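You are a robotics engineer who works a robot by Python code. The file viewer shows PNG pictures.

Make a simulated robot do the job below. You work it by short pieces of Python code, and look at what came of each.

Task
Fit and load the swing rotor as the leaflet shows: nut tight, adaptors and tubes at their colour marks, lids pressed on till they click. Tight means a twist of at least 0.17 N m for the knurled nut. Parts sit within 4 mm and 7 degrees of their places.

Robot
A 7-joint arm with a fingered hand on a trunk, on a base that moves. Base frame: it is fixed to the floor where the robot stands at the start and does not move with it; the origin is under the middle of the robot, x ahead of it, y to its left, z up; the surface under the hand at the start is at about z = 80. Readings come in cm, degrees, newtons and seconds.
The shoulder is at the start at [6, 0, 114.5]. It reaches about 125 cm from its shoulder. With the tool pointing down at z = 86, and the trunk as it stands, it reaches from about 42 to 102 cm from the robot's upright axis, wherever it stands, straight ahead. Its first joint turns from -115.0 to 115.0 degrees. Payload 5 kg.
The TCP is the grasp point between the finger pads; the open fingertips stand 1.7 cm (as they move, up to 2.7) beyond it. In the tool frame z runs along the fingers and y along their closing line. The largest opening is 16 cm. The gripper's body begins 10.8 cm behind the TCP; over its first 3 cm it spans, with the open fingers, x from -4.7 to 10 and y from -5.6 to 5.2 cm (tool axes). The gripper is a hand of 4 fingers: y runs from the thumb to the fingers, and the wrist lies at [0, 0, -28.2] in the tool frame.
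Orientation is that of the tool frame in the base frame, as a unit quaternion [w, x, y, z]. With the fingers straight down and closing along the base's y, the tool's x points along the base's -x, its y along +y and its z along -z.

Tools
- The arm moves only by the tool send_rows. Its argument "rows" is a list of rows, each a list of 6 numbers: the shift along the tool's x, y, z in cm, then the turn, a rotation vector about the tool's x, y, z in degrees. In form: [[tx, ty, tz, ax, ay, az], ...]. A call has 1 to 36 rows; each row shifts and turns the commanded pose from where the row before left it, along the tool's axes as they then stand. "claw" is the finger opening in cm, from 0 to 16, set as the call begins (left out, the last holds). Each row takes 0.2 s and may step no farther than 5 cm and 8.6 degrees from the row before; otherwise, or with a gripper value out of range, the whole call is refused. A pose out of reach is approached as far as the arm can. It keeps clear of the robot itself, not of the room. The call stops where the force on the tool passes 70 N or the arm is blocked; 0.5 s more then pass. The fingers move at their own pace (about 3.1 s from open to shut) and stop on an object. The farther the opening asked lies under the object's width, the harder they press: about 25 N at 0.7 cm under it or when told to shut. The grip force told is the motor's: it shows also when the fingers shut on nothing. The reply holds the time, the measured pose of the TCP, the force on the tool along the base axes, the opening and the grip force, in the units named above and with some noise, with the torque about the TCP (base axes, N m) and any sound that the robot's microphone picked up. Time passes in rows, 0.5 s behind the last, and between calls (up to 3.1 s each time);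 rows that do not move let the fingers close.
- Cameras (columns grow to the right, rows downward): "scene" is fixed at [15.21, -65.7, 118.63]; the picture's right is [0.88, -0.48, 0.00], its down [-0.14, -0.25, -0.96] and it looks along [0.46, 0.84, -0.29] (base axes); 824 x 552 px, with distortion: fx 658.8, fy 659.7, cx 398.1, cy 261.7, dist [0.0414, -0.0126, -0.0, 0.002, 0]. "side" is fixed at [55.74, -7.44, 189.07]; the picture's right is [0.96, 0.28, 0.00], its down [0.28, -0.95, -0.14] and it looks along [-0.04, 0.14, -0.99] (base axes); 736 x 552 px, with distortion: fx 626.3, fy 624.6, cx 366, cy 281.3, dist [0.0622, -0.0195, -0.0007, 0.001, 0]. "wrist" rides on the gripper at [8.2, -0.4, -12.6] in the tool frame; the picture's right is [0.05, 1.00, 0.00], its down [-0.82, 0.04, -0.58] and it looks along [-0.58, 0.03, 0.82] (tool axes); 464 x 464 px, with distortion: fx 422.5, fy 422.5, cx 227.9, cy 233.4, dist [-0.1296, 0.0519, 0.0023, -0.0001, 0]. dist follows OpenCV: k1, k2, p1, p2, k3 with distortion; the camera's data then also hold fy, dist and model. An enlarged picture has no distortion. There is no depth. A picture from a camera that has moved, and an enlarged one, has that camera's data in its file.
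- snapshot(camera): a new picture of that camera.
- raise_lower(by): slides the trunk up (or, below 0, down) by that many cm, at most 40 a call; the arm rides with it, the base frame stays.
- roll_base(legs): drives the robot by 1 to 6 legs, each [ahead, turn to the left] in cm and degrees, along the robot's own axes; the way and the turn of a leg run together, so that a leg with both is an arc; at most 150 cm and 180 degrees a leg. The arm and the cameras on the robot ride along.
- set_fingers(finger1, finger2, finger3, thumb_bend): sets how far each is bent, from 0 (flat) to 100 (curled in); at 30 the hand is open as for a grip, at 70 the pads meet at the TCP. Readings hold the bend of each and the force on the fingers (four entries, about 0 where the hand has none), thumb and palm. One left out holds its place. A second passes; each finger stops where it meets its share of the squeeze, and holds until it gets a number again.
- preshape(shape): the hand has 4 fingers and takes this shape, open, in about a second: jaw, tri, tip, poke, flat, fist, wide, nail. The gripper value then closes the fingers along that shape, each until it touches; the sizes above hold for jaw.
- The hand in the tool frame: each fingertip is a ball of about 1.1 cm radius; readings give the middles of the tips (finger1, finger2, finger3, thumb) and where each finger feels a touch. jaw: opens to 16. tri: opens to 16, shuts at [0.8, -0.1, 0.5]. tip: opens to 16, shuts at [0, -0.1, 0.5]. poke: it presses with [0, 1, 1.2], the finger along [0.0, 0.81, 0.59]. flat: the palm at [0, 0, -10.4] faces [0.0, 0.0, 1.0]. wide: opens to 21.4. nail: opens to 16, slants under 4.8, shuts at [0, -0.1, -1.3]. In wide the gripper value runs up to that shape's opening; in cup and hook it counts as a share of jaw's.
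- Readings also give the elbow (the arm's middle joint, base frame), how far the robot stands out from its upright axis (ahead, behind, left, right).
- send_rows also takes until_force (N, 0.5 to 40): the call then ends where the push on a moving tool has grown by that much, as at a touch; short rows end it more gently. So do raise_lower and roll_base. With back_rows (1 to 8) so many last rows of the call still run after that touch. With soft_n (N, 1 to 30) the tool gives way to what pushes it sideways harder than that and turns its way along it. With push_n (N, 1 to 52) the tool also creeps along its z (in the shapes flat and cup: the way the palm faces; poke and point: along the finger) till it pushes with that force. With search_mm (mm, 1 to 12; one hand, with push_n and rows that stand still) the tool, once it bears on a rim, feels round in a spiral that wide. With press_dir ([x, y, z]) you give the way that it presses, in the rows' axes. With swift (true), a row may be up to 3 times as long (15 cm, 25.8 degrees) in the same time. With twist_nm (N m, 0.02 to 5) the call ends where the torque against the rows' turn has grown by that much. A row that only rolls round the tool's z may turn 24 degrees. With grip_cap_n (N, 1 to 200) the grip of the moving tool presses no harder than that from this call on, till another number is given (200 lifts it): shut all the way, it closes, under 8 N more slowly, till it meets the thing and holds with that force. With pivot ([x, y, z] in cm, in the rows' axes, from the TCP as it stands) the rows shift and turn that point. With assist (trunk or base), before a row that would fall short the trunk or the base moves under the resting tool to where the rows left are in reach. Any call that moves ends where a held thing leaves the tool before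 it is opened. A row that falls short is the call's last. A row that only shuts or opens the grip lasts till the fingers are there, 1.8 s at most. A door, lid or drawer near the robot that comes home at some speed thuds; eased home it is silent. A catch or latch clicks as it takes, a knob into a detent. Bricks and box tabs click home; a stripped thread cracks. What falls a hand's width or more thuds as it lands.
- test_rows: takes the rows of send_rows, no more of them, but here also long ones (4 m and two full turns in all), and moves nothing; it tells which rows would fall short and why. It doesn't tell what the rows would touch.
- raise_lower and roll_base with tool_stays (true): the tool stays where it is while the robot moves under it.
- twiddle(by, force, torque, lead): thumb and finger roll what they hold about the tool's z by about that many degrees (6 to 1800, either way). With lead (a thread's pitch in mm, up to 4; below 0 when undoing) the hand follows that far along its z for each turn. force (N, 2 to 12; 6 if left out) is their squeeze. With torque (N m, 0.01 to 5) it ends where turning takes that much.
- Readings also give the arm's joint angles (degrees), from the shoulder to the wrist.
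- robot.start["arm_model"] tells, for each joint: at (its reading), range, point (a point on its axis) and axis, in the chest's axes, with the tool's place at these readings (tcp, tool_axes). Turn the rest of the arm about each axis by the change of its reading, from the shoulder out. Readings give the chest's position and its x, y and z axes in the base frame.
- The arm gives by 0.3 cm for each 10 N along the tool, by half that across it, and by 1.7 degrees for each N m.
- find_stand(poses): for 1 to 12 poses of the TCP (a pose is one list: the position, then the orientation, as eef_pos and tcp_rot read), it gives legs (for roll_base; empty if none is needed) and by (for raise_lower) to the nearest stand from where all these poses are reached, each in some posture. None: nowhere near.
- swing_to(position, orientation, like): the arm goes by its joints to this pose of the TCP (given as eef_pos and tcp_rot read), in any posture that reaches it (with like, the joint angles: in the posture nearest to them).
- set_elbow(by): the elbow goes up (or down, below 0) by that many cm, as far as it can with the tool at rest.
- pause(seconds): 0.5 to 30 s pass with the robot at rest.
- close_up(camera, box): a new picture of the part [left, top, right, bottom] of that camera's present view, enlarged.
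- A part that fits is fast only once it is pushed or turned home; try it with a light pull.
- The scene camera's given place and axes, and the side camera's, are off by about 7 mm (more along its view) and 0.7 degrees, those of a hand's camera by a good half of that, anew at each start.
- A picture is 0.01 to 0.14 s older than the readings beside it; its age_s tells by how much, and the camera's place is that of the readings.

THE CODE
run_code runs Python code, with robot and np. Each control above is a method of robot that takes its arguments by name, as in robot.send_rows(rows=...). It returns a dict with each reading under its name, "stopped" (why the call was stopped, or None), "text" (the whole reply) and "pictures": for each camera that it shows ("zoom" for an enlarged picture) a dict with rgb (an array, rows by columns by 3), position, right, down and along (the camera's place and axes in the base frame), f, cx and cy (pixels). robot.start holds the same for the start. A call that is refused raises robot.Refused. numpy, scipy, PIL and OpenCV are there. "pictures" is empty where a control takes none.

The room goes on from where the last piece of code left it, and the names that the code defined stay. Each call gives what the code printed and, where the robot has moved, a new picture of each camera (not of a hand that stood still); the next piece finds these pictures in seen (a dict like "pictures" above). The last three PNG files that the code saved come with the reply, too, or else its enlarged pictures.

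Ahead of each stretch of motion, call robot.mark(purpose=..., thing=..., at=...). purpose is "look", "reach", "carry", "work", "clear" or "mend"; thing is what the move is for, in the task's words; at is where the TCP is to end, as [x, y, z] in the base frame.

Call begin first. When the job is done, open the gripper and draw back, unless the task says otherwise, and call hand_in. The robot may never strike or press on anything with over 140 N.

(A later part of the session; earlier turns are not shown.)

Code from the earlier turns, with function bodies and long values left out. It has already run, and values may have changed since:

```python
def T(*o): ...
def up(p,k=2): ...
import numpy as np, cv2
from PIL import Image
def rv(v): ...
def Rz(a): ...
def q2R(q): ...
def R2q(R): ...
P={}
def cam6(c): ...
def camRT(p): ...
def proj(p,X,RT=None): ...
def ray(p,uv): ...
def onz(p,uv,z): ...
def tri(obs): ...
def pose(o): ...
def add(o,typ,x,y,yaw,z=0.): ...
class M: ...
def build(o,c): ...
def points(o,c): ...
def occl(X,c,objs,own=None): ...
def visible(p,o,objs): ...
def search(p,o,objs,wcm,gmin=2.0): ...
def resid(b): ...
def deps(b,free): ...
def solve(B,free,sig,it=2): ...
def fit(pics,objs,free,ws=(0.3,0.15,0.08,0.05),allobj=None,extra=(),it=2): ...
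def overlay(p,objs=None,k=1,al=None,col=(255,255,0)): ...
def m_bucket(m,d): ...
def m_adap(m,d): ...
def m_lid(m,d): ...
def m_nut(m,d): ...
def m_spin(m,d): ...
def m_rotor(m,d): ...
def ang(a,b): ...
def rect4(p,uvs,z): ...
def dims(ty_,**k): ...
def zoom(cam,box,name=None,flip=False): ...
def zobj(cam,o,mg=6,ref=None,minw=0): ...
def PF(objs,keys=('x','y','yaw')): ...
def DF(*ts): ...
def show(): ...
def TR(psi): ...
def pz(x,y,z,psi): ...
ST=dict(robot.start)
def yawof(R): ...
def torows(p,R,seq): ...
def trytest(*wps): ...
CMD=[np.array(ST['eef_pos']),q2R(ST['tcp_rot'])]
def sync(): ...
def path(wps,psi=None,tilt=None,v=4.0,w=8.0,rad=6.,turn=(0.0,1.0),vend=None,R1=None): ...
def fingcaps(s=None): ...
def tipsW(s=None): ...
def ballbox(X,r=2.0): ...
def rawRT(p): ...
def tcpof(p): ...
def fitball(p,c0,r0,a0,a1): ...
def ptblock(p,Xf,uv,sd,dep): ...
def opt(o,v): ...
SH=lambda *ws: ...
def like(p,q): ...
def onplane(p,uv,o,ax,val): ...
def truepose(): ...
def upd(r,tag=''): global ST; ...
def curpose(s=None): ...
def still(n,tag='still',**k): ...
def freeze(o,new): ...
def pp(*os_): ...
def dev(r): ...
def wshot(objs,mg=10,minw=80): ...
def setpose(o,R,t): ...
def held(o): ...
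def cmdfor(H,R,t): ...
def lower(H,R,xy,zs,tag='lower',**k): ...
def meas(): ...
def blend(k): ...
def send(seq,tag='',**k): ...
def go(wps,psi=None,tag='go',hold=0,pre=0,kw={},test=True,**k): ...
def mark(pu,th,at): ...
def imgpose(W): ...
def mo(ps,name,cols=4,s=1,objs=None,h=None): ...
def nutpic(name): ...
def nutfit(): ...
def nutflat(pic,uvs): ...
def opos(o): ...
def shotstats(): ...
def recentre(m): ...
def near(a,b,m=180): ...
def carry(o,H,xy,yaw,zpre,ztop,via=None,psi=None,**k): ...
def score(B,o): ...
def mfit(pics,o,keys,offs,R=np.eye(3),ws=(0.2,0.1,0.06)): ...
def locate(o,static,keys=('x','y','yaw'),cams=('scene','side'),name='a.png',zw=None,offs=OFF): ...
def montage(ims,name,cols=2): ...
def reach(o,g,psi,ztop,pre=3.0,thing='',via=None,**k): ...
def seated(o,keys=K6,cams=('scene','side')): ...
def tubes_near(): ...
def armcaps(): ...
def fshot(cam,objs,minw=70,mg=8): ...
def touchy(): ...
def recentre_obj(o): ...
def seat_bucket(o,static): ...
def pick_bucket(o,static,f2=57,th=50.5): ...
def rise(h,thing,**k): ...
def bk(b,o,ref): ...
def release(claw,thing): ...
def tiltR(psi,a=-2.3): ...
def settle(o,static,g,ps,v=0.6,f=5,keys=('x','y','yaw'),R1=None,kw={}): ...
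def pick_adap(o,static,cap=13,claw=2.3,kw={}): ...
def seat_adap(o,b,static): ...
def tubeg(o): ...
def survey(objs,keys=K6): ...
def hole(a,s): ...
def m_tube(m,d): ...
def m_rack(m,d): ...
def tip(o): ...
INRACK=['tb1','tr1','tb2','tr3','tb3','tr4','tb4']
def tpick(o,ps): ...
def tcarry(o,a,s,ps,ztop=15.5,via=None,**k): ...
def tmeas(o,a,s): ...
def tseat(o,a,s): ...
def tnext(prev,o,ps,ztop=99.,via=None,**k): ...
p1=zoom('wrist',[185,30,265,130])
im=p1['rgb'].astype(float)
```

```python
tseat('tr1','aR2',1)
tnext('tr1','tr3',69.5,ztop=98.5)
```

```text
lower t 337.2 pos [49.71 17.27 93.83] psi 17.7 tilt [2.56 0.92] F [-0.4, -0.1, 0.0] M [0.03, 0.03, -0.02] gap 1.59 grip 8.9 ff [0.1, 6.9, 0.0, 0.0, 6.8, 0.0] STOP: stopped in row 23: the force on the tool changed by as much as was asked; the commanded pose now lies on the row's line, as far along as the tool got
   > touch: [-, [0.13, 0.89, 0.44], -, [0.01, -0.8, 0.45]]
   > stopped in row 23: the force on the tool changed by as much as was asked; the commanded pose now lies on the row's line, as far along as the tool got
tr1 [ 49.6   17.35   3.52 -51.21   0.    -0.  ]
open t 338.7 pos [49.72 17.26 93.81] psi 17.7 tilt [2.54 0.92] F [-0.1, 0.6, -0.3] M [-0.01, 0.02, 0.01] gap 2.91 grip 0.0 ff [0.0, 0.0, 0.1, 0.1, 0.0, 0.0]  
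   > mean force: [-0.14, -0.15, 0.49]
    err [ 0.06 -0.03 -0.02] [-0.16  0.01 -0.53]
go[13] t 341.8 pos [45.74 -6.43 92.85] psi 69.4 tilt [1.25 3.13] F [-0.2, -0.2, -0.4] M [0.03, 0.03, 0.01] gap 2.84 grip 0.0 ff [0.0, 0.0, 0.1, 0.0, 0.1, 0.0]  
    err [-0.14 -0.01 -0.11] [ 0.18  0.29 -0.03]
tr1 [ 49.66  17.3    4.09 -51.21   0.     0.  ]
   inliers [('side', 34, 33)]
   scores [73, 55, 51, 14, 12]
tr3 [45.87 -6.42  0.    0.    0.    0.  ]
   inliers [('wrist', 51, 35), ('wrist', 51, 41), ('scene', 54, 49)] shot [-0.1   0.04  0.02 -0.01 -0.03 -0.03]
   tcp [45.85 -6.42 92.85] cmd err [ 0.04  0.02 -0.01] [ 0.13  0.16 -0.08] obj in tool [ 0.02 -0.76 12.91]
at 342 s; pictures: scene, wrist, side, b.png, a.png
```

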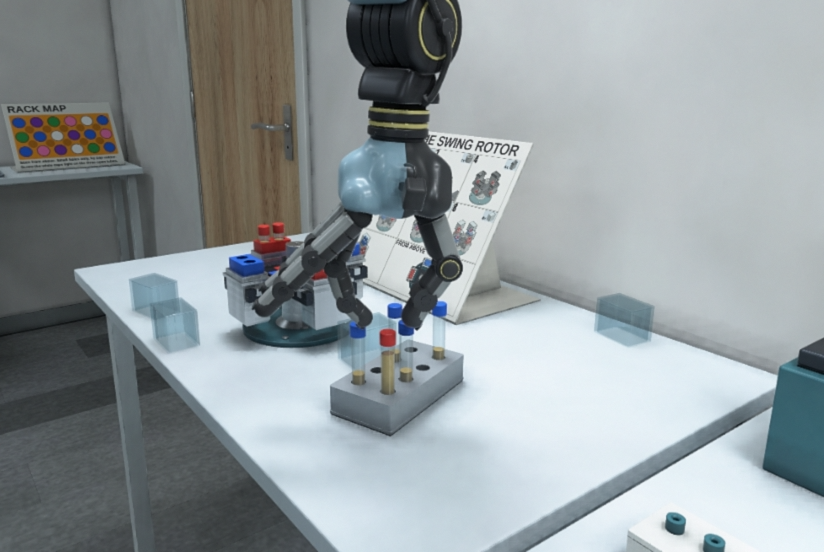

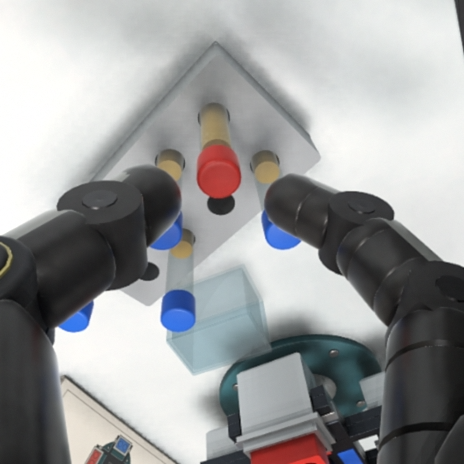

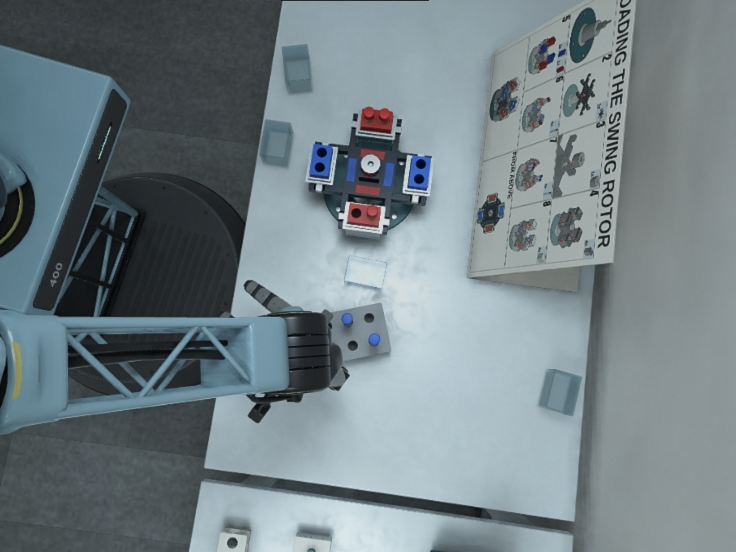

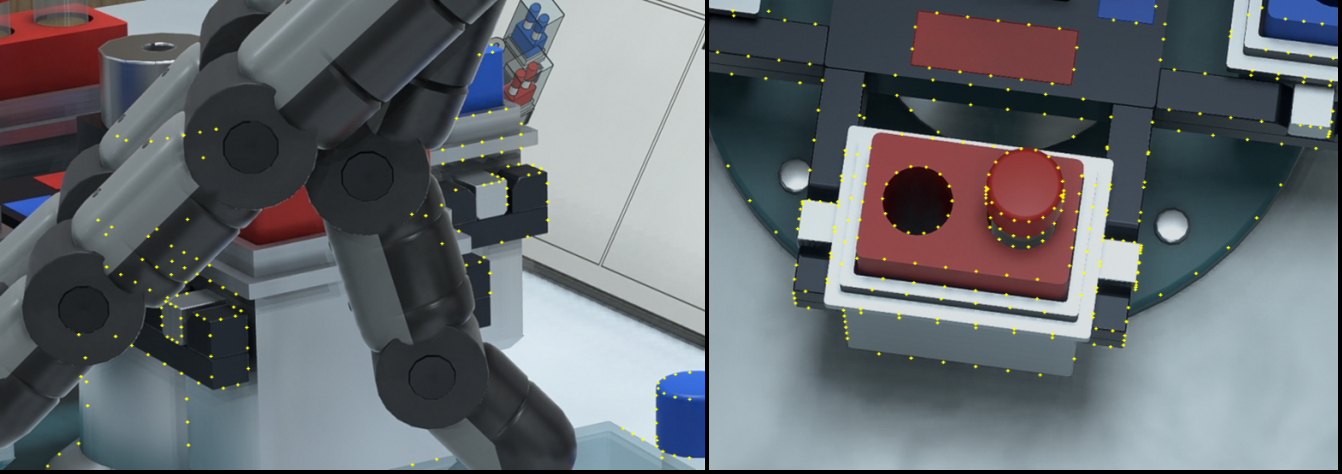

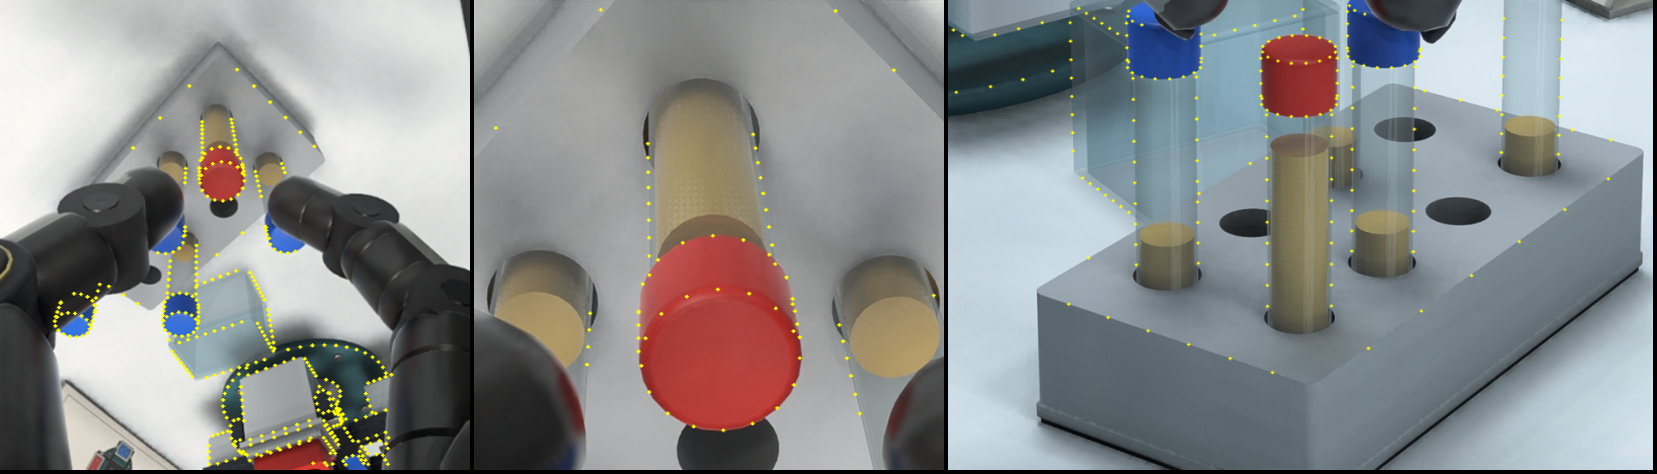

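```python
P['tr1.z']=3.6
tpick('tr3',69.5)
W,fx=tcarry('tr3','aR2',-1,0.,ztop=14.5)
f=seated('tr1',keys=('x','y','z'),cams=('scene',));mo(f,'b.png',1,h=470)
```

```text
go[7] t 343.5 pos [45.8  -6.31 90.24] psi 69.4 tilt [0.98 2.77] F [-0.4, -0.5, -0.1] M [-0.02, 0.05, -0.01] gap 2.84 grip 0.1 ff [0.0, 0.0, 0.0, 0.0, 0.0, 0.0]  
    err [-0.02  0.07  0.  ] [-0.08 -0.11 -0.02]
   scores [77]
tr3 [45.87 -6.42  0.    0.    0.    0.  ]
   inliers [('wrist', 51, 41), ('wrist', 51, 45), ('scene', 54, 49)] shot [-0.09  0.05 -0.07 -0.02 -0.02 -0.02]
   tcp [45.9  -6.33 90.32] cmd err [0.05 0.06 0.01] [-0.03 -0.03 -0.07] obj in tool [ 0.09 -0.53 10.39]
close t 345.0 pos [45.78 -6.32 90.27] psi 69.5 tilt [0.95 2.76] F [-0.1, -0.4, 0.2] M [0.01, 0.0, 0.01] gap 1.53 grip 8.7 ff [0.1, 6.6, 0.0, 0.1, 6.4, 0.1]  
   > mean force: [0.01, -0.06, 0.02]
   > touch: [-, [0.05, 0.92, 0.43], -, [-0.1, -0.91, 0.39]]
    err [-0.08 -0.03  0.01] [-0.07 -0.07 -0.01]
   scores [31]
tr3 [45.83 -6.41  0.1   0.    0.    0.  ]
   inliers [('wrist', 30, 16), ('wrist', 30, 23), ('scene', 32, 26)] shot [-0.09  0.06 -0.04 -0.02 -0.02 -0.01]
   tcp [45.88 -6.33 90.33] cmd err [0.01 0.02 0.01] [0.01 0.03 0.02] obj in tool [ 0.09 -0.5  10.31]
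go[17] t 348.8 pos [ 47.1   16.89 102.28] psi 0.2 tilt [ 2.85 -0.09] F [0.5, 0.2, -0.4] M [0.0, -0.03, 0.01] gap 1.51 grip 8.5 ff [0.0, 6.4, 0.1, 0.0, 6.5, 0.1]  
   > touch: [-, [0.16, 0.85, 0.49], -, [0.01, -0.88, 0.42]]
    err [-0.13 -0.07 -0.02] [-0.09 -0.17  0.18]
tr3 [ 47.1   16.63  12.04 -69.35  -2.02  -0.34]
[('wrist', 'tr3', 46, 39), ('wrist', 'aR2', 30, 27), ('wrist', 'tr3', 46, 44), ('wrist', 'aR2', 20, 20), ('wrist', 'tr3', 37, 37), ('wrist', 'aR2', 30, 30), ('scene', 'tr3', 45, 36), ('scene', 'aR2', 32, 31), ('scene', 'tr3', 10, 7), ('scene', 'aR2', 44, 43)]
tip-hole [-0.03 -0.33  0.83] cmd err [-0.04 -0.   -0.05]
tr1 [ 49.58  17.28   3.66 -51.21   0.     0.  ]
   inliers [('scene', 37, 34)]
at 349 s; pictures: scene, wrist, side, a.png, b.png
```

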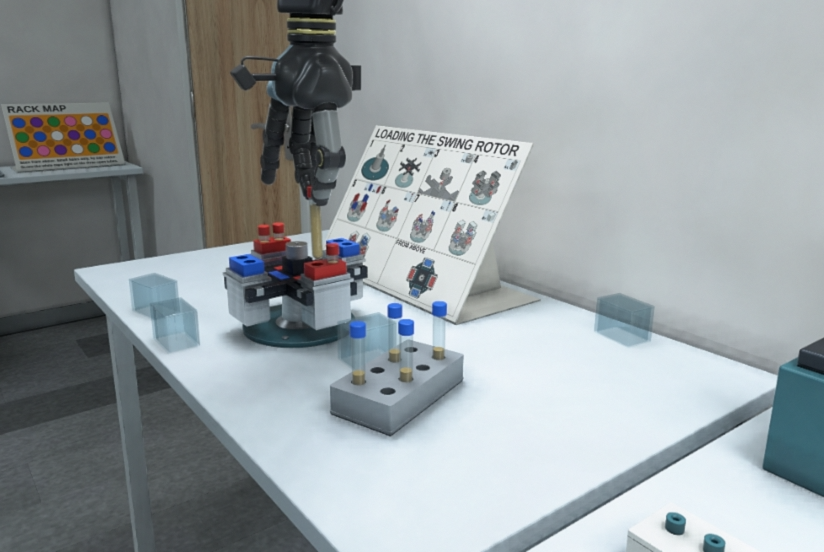

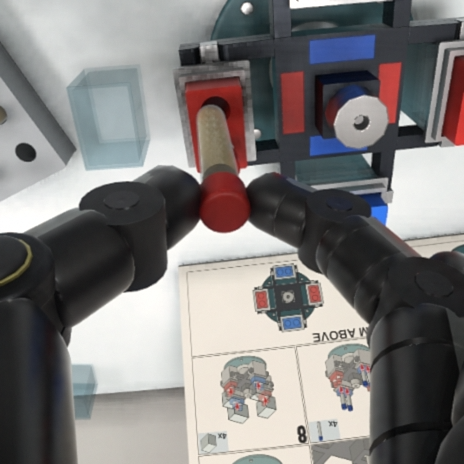

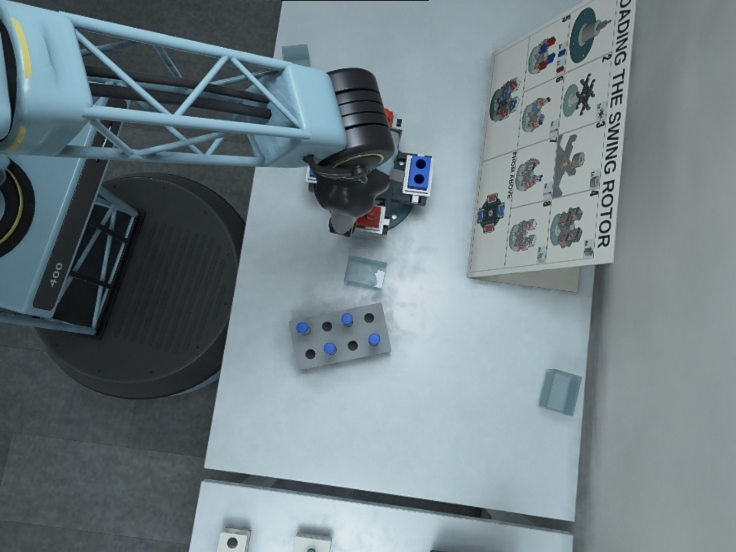

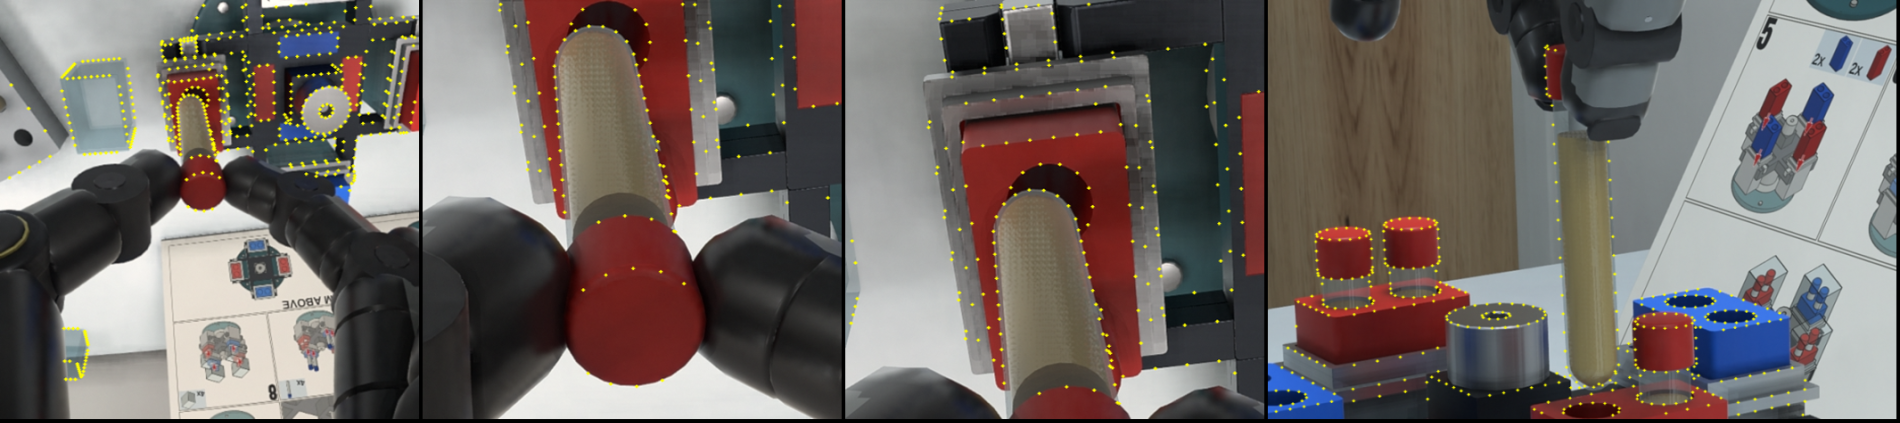

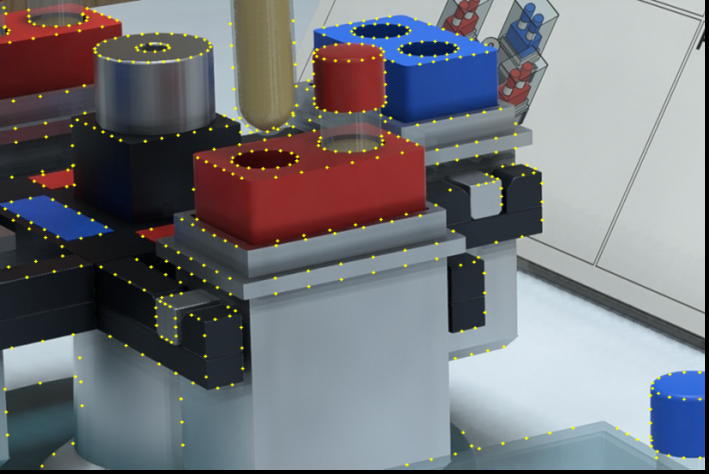

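```python
P['tr1.z']=3.6;P['tr1.x'],P['tr1.y']=49.6,17.34
tseat('tr3','aR2',-1)
tnext('tr3','tb4',-75.,ztop=98.5)
```

```text
lower t 353.9 pos [47.2  17.01 93.77] psi 0.3 tilt [4.99 0.17] F [0.4, 0.1, 1.5] M [-0.02, 0.02, -0.02] gap 1.6 grip 7.8 ff [0.0, 7.2, 0.0, 0.0, 7.7, 0.1] STOP: stopped in row 23: the force on the tool changed by as much as was asked; the commanded pose now lies on the row's line, as far along as the tool got
   > touch: [-, [0.12, 0.9, 0.53], -, [0.03, -0.93, 0.4]]
   > stopped in row 23: the force on the tool changed by as much as was asked; the commanded pose now lies on the row's line, as far along as the tool got
tr3 [ 47.12  16.98   3.51 -69.35   0.     0.  ]
open t 355.4 pos [47.2  17.01 93.73] psi 0.3 tilt [5.04 0.17] F [0.1, 0.6, -0.5] M [0.01, -0.01, 0.0] gap 2.97 grip 0.0 ff [0.0, 0.1, 0.0, 0.1, 0.0, 0.0]  
   > mean force: [-0.17, -0.04, 0.5]
    err [ 0.07  0.03 -0.03] [ 0.17 -0.13  0.07]
go[15] t 358.9 pos [55.26 -1.49 92.99] psi -75.1 tilt [ 0.68 -3.01] F [0.0, 0.6, 0.1] M [0.0, -0.03, -0.02] gap 2.97 grip 0.1 ff [0.0, 0.0, 0.0, 0.0, 0.0, 0.0]  
    err [-0.18 -0.07  0.1 ] [-0.12 -0.08 -0.1 ]
tr3 [ 47.13  17.03   3.6  -69.35   0.     0.  ]
   inliers [('scene', 37, 36), ('side', 33, 29)]
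   scores [78, 34, 24, 24, 18]
tb4 [55.45 -1.43  0.    0.    0.    0.  ]
   inliers [('wrist', 51, 35), ('wrist', 51, 46), ('scene', 54, 50)] shot [ 0.04  0.06  0.04 -0.03  0.   -0.01]
   tcp [55.32 -1.55 93.  ] cmd err [-0.06 -0.09  0.05] [-0.08 -0.09 -0.03] obj in tool [ 0.12 -0.54 13.07]
at 359 s; pictures: scene, wrist, side, b.png, a.png
```

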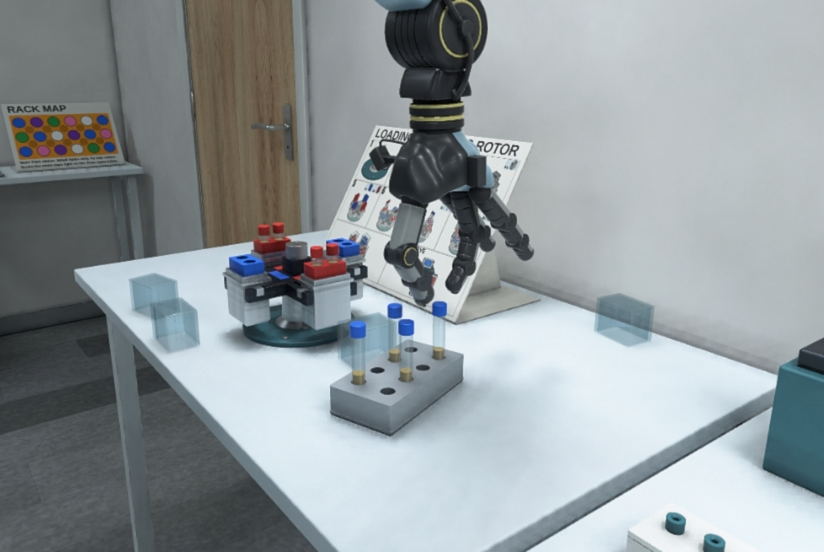

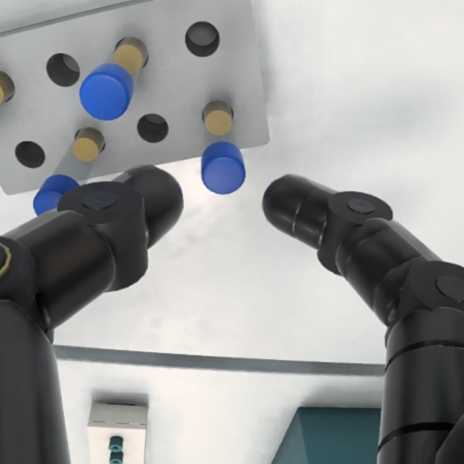

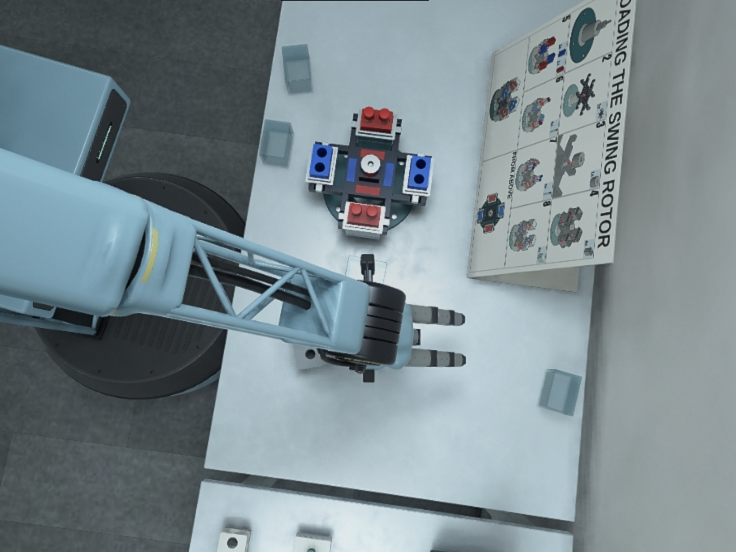

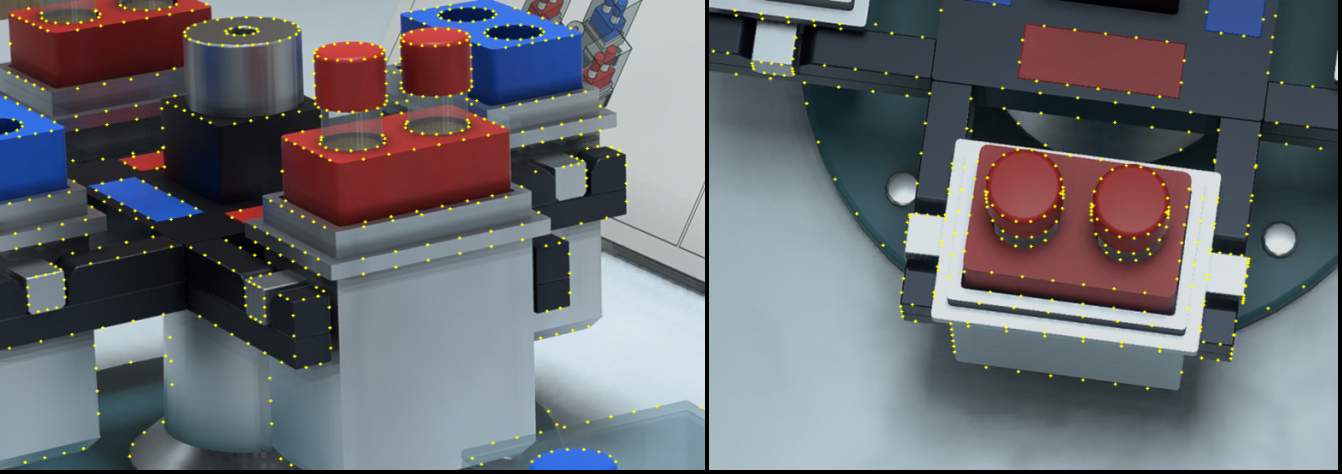

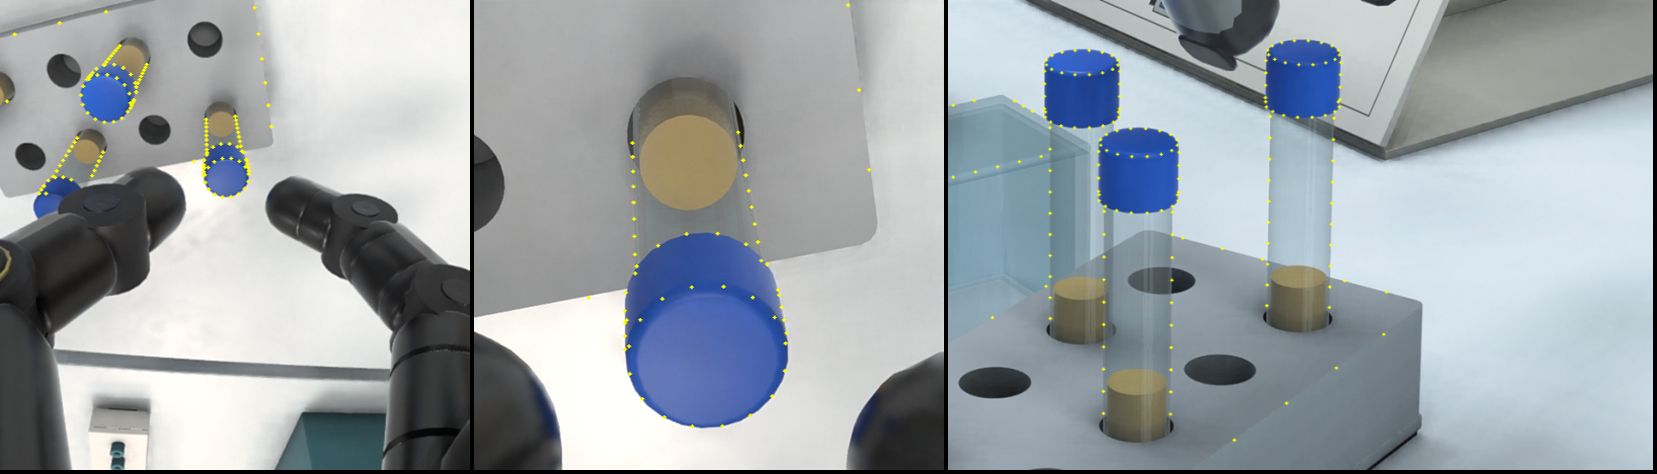

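```python
tpick('tb4',-75.)
W,fx=tcarry('tb4','aB2',-1,-81.4,ztop=14.0)
```

```text
go[7] t 360.6 pos [55.38 -1.5  90.31] psi -75.1 tilt [ 0.6  -2.93] F [0.0, 0.1, 0.1] M [0.02, 0.0, 0.02] gap 2.97 grip 0.0 ff [0.0, 0.0, 0.0, 0.0, 0.0, 0.0]  
    err [-0.01 -0.02  0.01] [-0.16 -0.04 -0.12]
   scores [67]
tb4 [55.45 -1.44  0.    0.    0.    0.  ]
   inliers [('wrist', 51, 33), ('wrist', 51, 45), ('scene', 44, 40)] shot [ 0.07 -0.03  0.01  0.    0.01 -0.  ]
   tcp [55.45 -1.46 90.29] cmd err [ 0.   -0.02 -0.02] [-0.11 -0.02 -0.06] obj in tool [ 0.06 -0.54 10.36]
close t 362.3 pos [55.36 -1.49 90.35] psi -75.1 tilt [ 0.58 -2.95] F [0.8, -0.4, 0.3] M [0.02, 0.0, 0.0] gap 1.52 grip 8.1 ff [0.0, 6.3, 0.1, 0.0, 6.4, 0.0]  
   > mean force: [0.01, -0.08, 0.01]
   > touch: [-, [0.05, 0.83, 0.5], -, [0.03, -1.01, 0.36]]
    err [-0.03  0.02  0.06] [ 0.01 -0.01 -0.01]
   scores [34]
tb4 [55.43 -1.46  0.04  0.    0.    0.  ]
   inliers [('wrist', 28, 12), ('wrist', 28, 22), ('scene', 27, 26)] shot [ 0.09 -0.02  0.01  0.    0.03  0.01]
   tcp [55.45 -1.46 90.33] cmd err [ 0.01 -0.    0.02] [-0.01 -0.04  0.  ] obj in tool [ 0.04 -0.56 10.36]
go[16] t 365.9 pos [ 55.27  25.26 102.56] psi -81.3 tilt [ 0.88 -2.82] F [-0.8, -0.2, 0.6] M [-0.03, 0.01, 0.02] gap 1.47 grip 8.4 ff [0.1, 6.5, 0.1, 0.1, 6.5, 0.0]  
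   > touch: [-, [-0.03, 0.8, 0.5], -, [0.01, -0.87, 0.36]]
    err [0.06 0.13 0.11] [0.56 0.22 0.15]
tb4 [54.85 25.13 12.19 -6.23 -0.37  2.28]
[('wrist', 'tb4', 45, 32), ('wrist', 'aB2', 44, 30), ('wrist', 'tb4', 45, 42), ('wrist', 'aB2', 14, 14), ('wrist', 'tb4', 20, 18), ('wrist', 'aB2', 44, 43), ('scene', 'tb4', 45, 30), ('scene', 'aB2', 44, 42), ('scene', 'tb4', 11, 4), ('scene', 'aB2', 49, 47)]
tip-hole [-0.35  0.01  0.98] cmd err [-0.05  0.01  0.05]
at 366 s; pictures: scene, wrist, side, a.png
```

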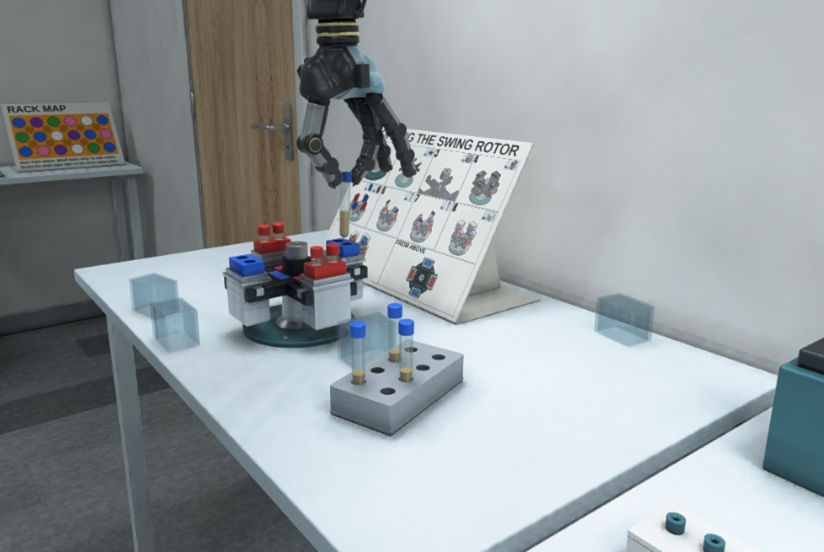

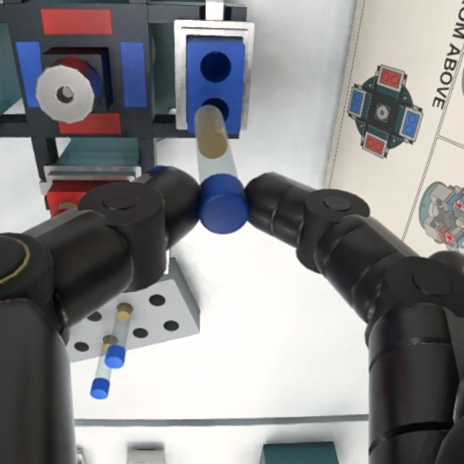

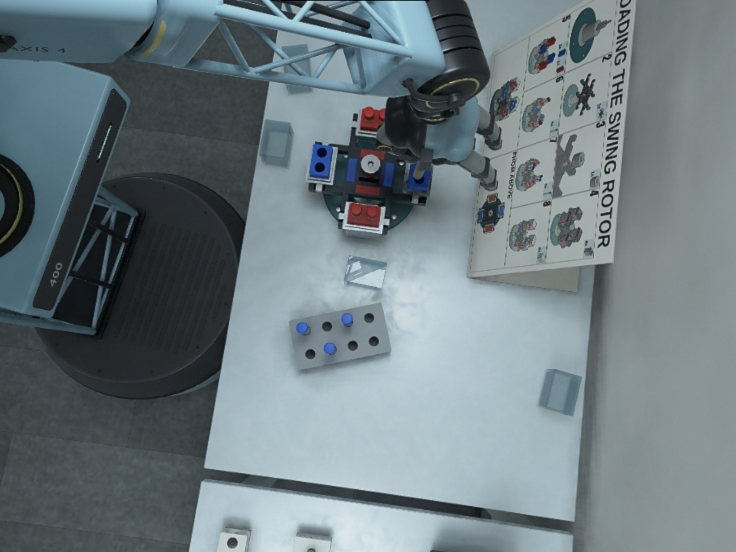

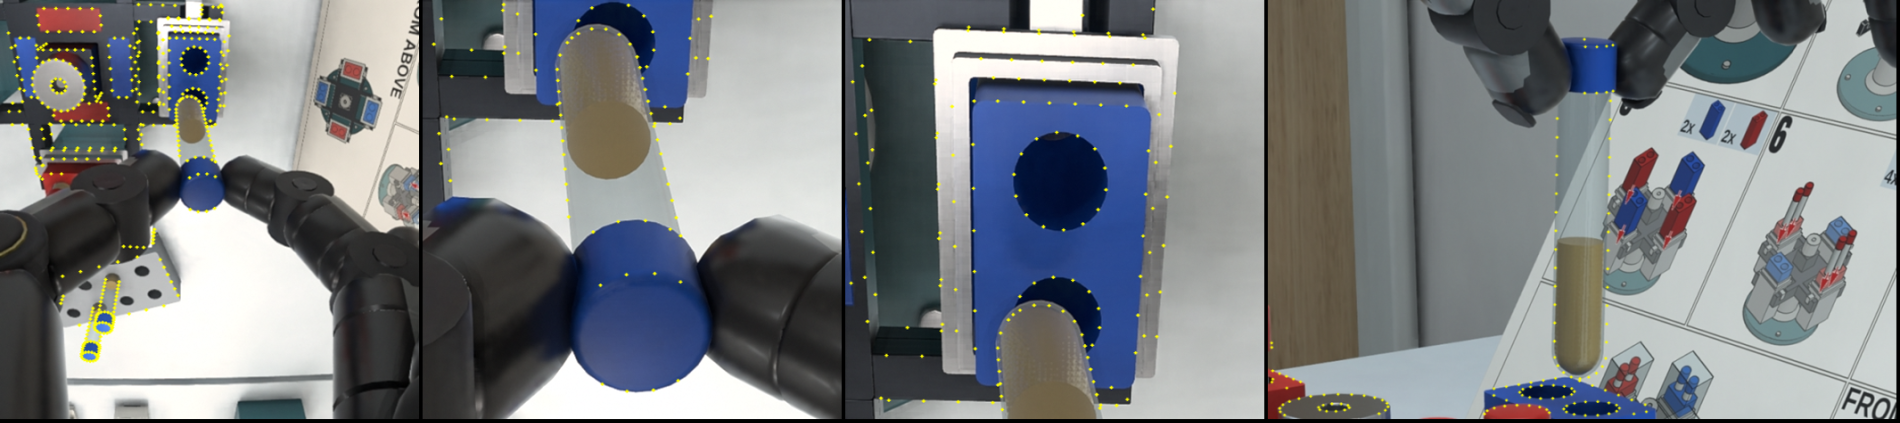

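```python
tseat('tb4','aB2',-1)
tnext('tb4','tb2',-75.,ztop=99.)
```

```text
lower t 371.0 pos [55.1  25.01 93.89] psi -81.2 tilt [ 0.68 -4.91] F [-0.4, -0.4, 1.7] M [0.01, 0.0, -0.01] gap 1.54 grip 8.0 ff [0.0, 7.8, 0.0, 0.0, 7.8, 0.0] STOP: stopped in row 23: the force on the tool changed by as much as was asked; the commanded pose now lies on the row's line, as far along as the tool got
   > touch: [-, [-0.07, 0.79, 0.5], -, [-0.01, -1.04, 0.49]]
   > stopped in row 23: the force on the tool changed by as much as was asked; the commanded pose now lies on the row's line, as far along as the tool got
tb4 [55.22 25.12  3.56 -6.23  0.    0.  ]
open t 372.5 pos [55.11 25.01 93.86] psi -81.2 tilt [ 0.68 -4.92] F [0.5, 1.0, 1.0] M [0.02, -0.03, 0.0] gap 3.03 grip 0.0 ff [0.0, 0.1, 0.0, 0.0, 0.0, 0.0]  
   > mean force: [-0.11, 0.14, 0.52]
    err [-0.01 -0.07 -0.03] [-0.46  0.14  0.1 ]
go[12] t 375.1 pos [50.32  0.43 92.91] psi -75.1 tilt [ 0.78 -2.77] F [-0.2, 0.1, 0.0] M [-0.02, 0.0, -0.02] gap 3.06 grip 0.1 ff [0.0, 0.1, 0.0, 0.1, 0.0, 0.0]  
    err [-0.09  0.01  0.04] [-0.08  0.13 -0.18]
tb4 [55.27 25.11  3.82 -6.23  0.    0.  ]
   inliers [('side', 33, 33)]
   scores [66, 31, 26, 23, 10]
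tb2 [50.41  0.45  0.    0.    0.    0.  ]
   inliers [('wrist', 51, 26), ('wrist', 51, 42), ('scene', 44, 42)] shot [-0.02 -0.01 -0.06 -0.01 -0.01 -0.  ]
   tcp [50.29  0.46 92.95] cmd err [-0.09  0.01  0.03] [ 0.03  0.09 -0.08] obj in tool [-0.05 -0.54 13.03]
at 375 s; pictures: scene, wrist, side, b.png, a.png
```

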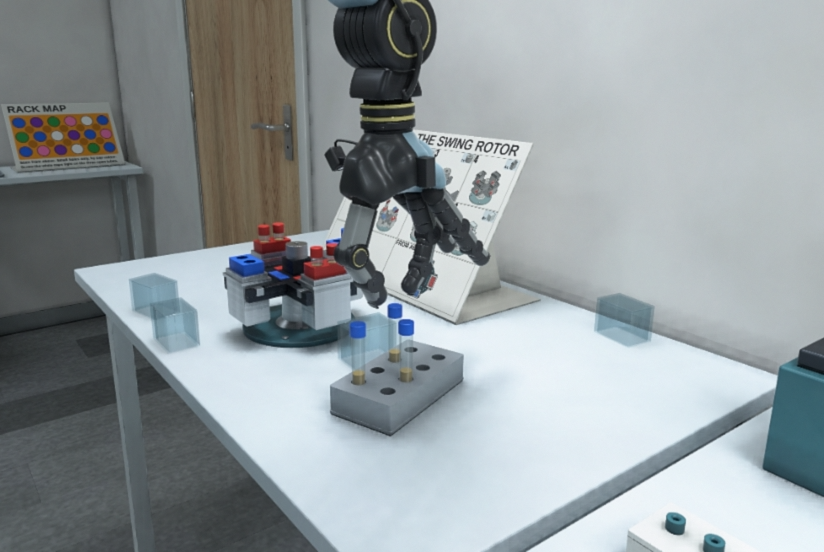

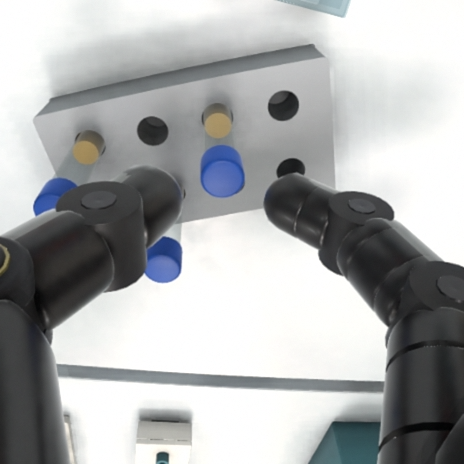

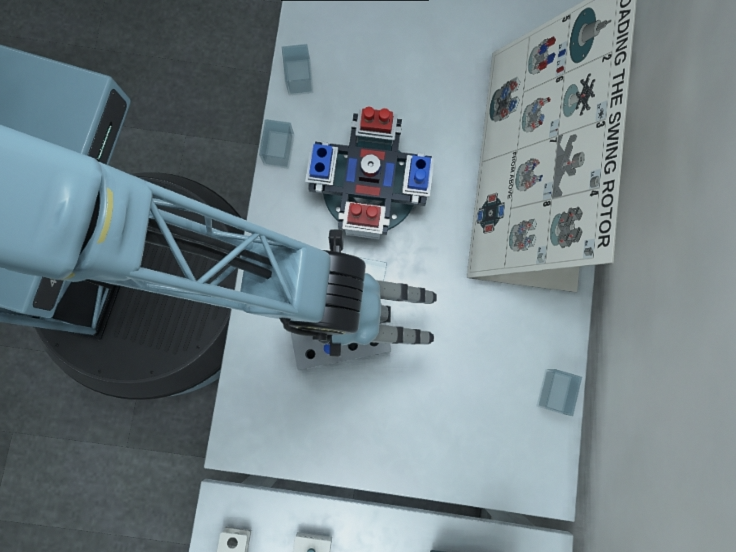

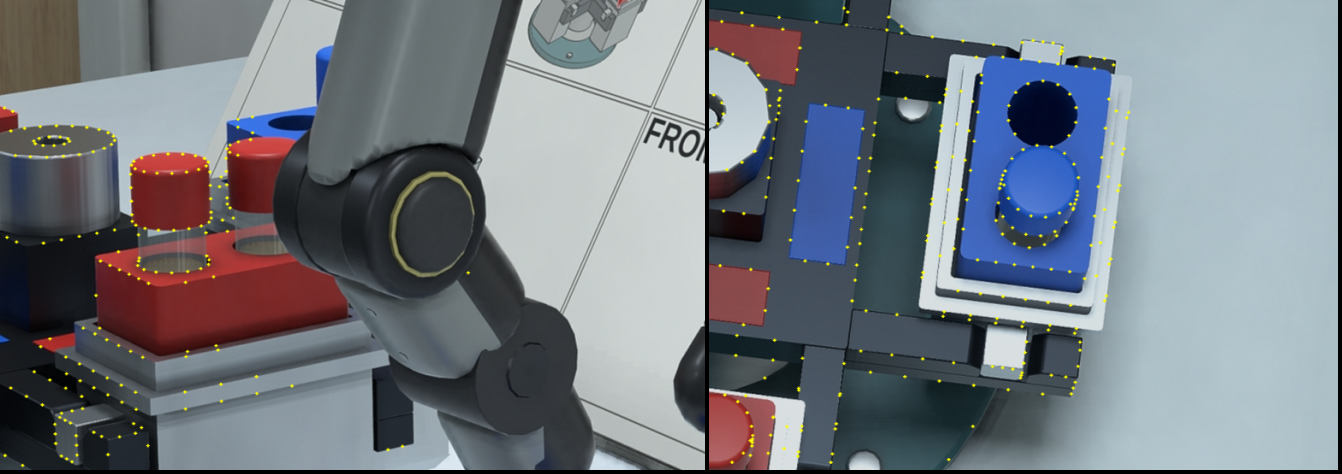

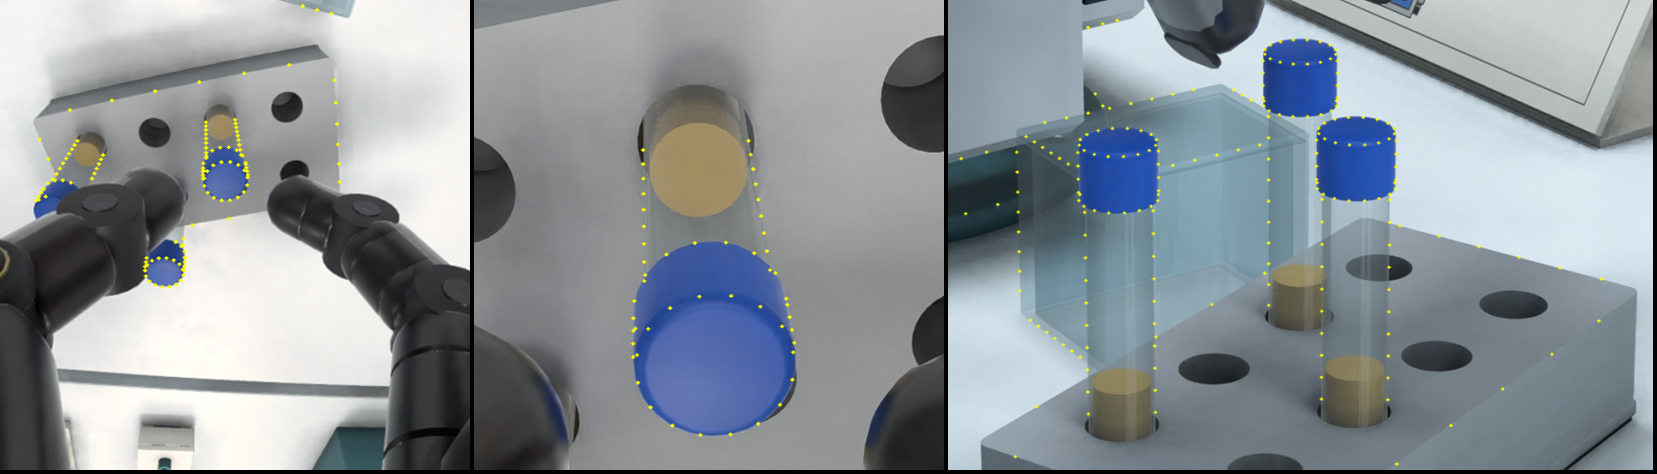

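```python
P['tb4.z']=3.6;P['tb4.x'],P['tb4.y']=55.25,25.12
tpick('tb2',-75.)
W,fx=tcarry('tb2','aB2',1,-81.4,ztop=15.7)
f=seated('tb4',keys=('x','y','z'),cams=('scene',));mo(f,'b.png',1,h=470)
```

```text
go[7] t 377.0 pos [50.48  0.43 90.29] psi -75.2 tilt [ 0.69 -2.8 ] F [0.3, 0.0, 0.4] M [0.05, -0.01, -0.03] gap 3.06 grip 0.1 ff [0.1, 0.0, 0.0, 0.0, 0.0, 0.0]  
    err [0.16 0.03 0.  ] [-0.07  0.08 -0.25]
   scores [57]
tb2 [50.4   0.45  0.    0.    0.    0.  ]
   inliers [('wrist', 51, 31), ('wrist', 51, 38), ('scene', 34, 32)] shot [ 0.05  0.01  0.01 -0.01  0.02 -0.01]
   tcp [50.54  0.43 90.3 ] cmd err [ 0.07 -0.03 -0.01] [-0.06  0.06 -0.08] obj in tool [ 0.06 -0.65 10.36]
close t 378.5 pos [50.45  0.42 90.32] psi -75.2 tilt [ 0.69 -2.81] F [0.6, 0.2, 0.4] M [0.0, 0.0, 0.02] gap 1.52 grip 8.2 ff [0.1, 6.6, 0.0, 0.1, 6.5, 0.1]  
   > mean force: [-0.03, 0.12, 0.18]
   > touch: [-, [-0.03, 0.85, 0.53], -, [-0.01, -0.91, 0.38]]
    err [0.   0.03 0.04] [ 0.01 -0.02 -0.07]
   scores [23]
tb2 [50.47  0.46  0.05  0.    0.    0.  ]
   inliers [('wrist', 28, 11), ('wrist', 28, 19), ('scene', 18, 14)] shot [ 0.04  0.04  0.   -0.02  0.02 -0.01]
   tcp [50.51  0.39 90.35] cmd err [-0.03 -0.05  0.04] [-0.01 -0.    0.02] obj in tool [ 0.08 -0.54 10.37]
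go[17] t 382.1 pos [ 54.67  27.6  102.35] psi -80.9 tilt [ 0.34 -3.04] F [1.3, 0.9, -0.7] M [0.01, 0.0, -0.01] gap 1.5 grip 7.8 ff [0.1, 6.6, 0.0, 0.0, 6.6, 0.0]  
   > touch: [-, [0.03, 0.78, 0.48], -, [0.01, -0.89, 0.4]]
    err [-0.18  0.16 -0.02] [-0.1  -0.18  0.56]
tb2 [54.63 27.66 12.1  -5.97 -0.18 -0.04]
[('wrist', 'tb2', 46, 39), ('wrist', 'aB2', 29, 23), ('wrist', 'tb2', 46, 45), ('wrist', 'aB2', 22, 21), ('wrist', 'tb2', 37, 37), ('wrist', 'aB2', 29, 29), ('scene', 'tb2', 43, 40), ('scene', 'aB2', 20, 19), ('scene', 'tb2', 7, 6), ('scene', 'aB2', 38, 37)]
tip-hole [-0.21  0.07  0.88] cmd err [-0.18  0.02 -0.04]
tb4 [55.22 25.05  3.64 -6.23  0.    0.  ]
   inliers [('scene', 37, 30)]
at 382 s; pictures: scene, wrist, side, a.png, b.png
```

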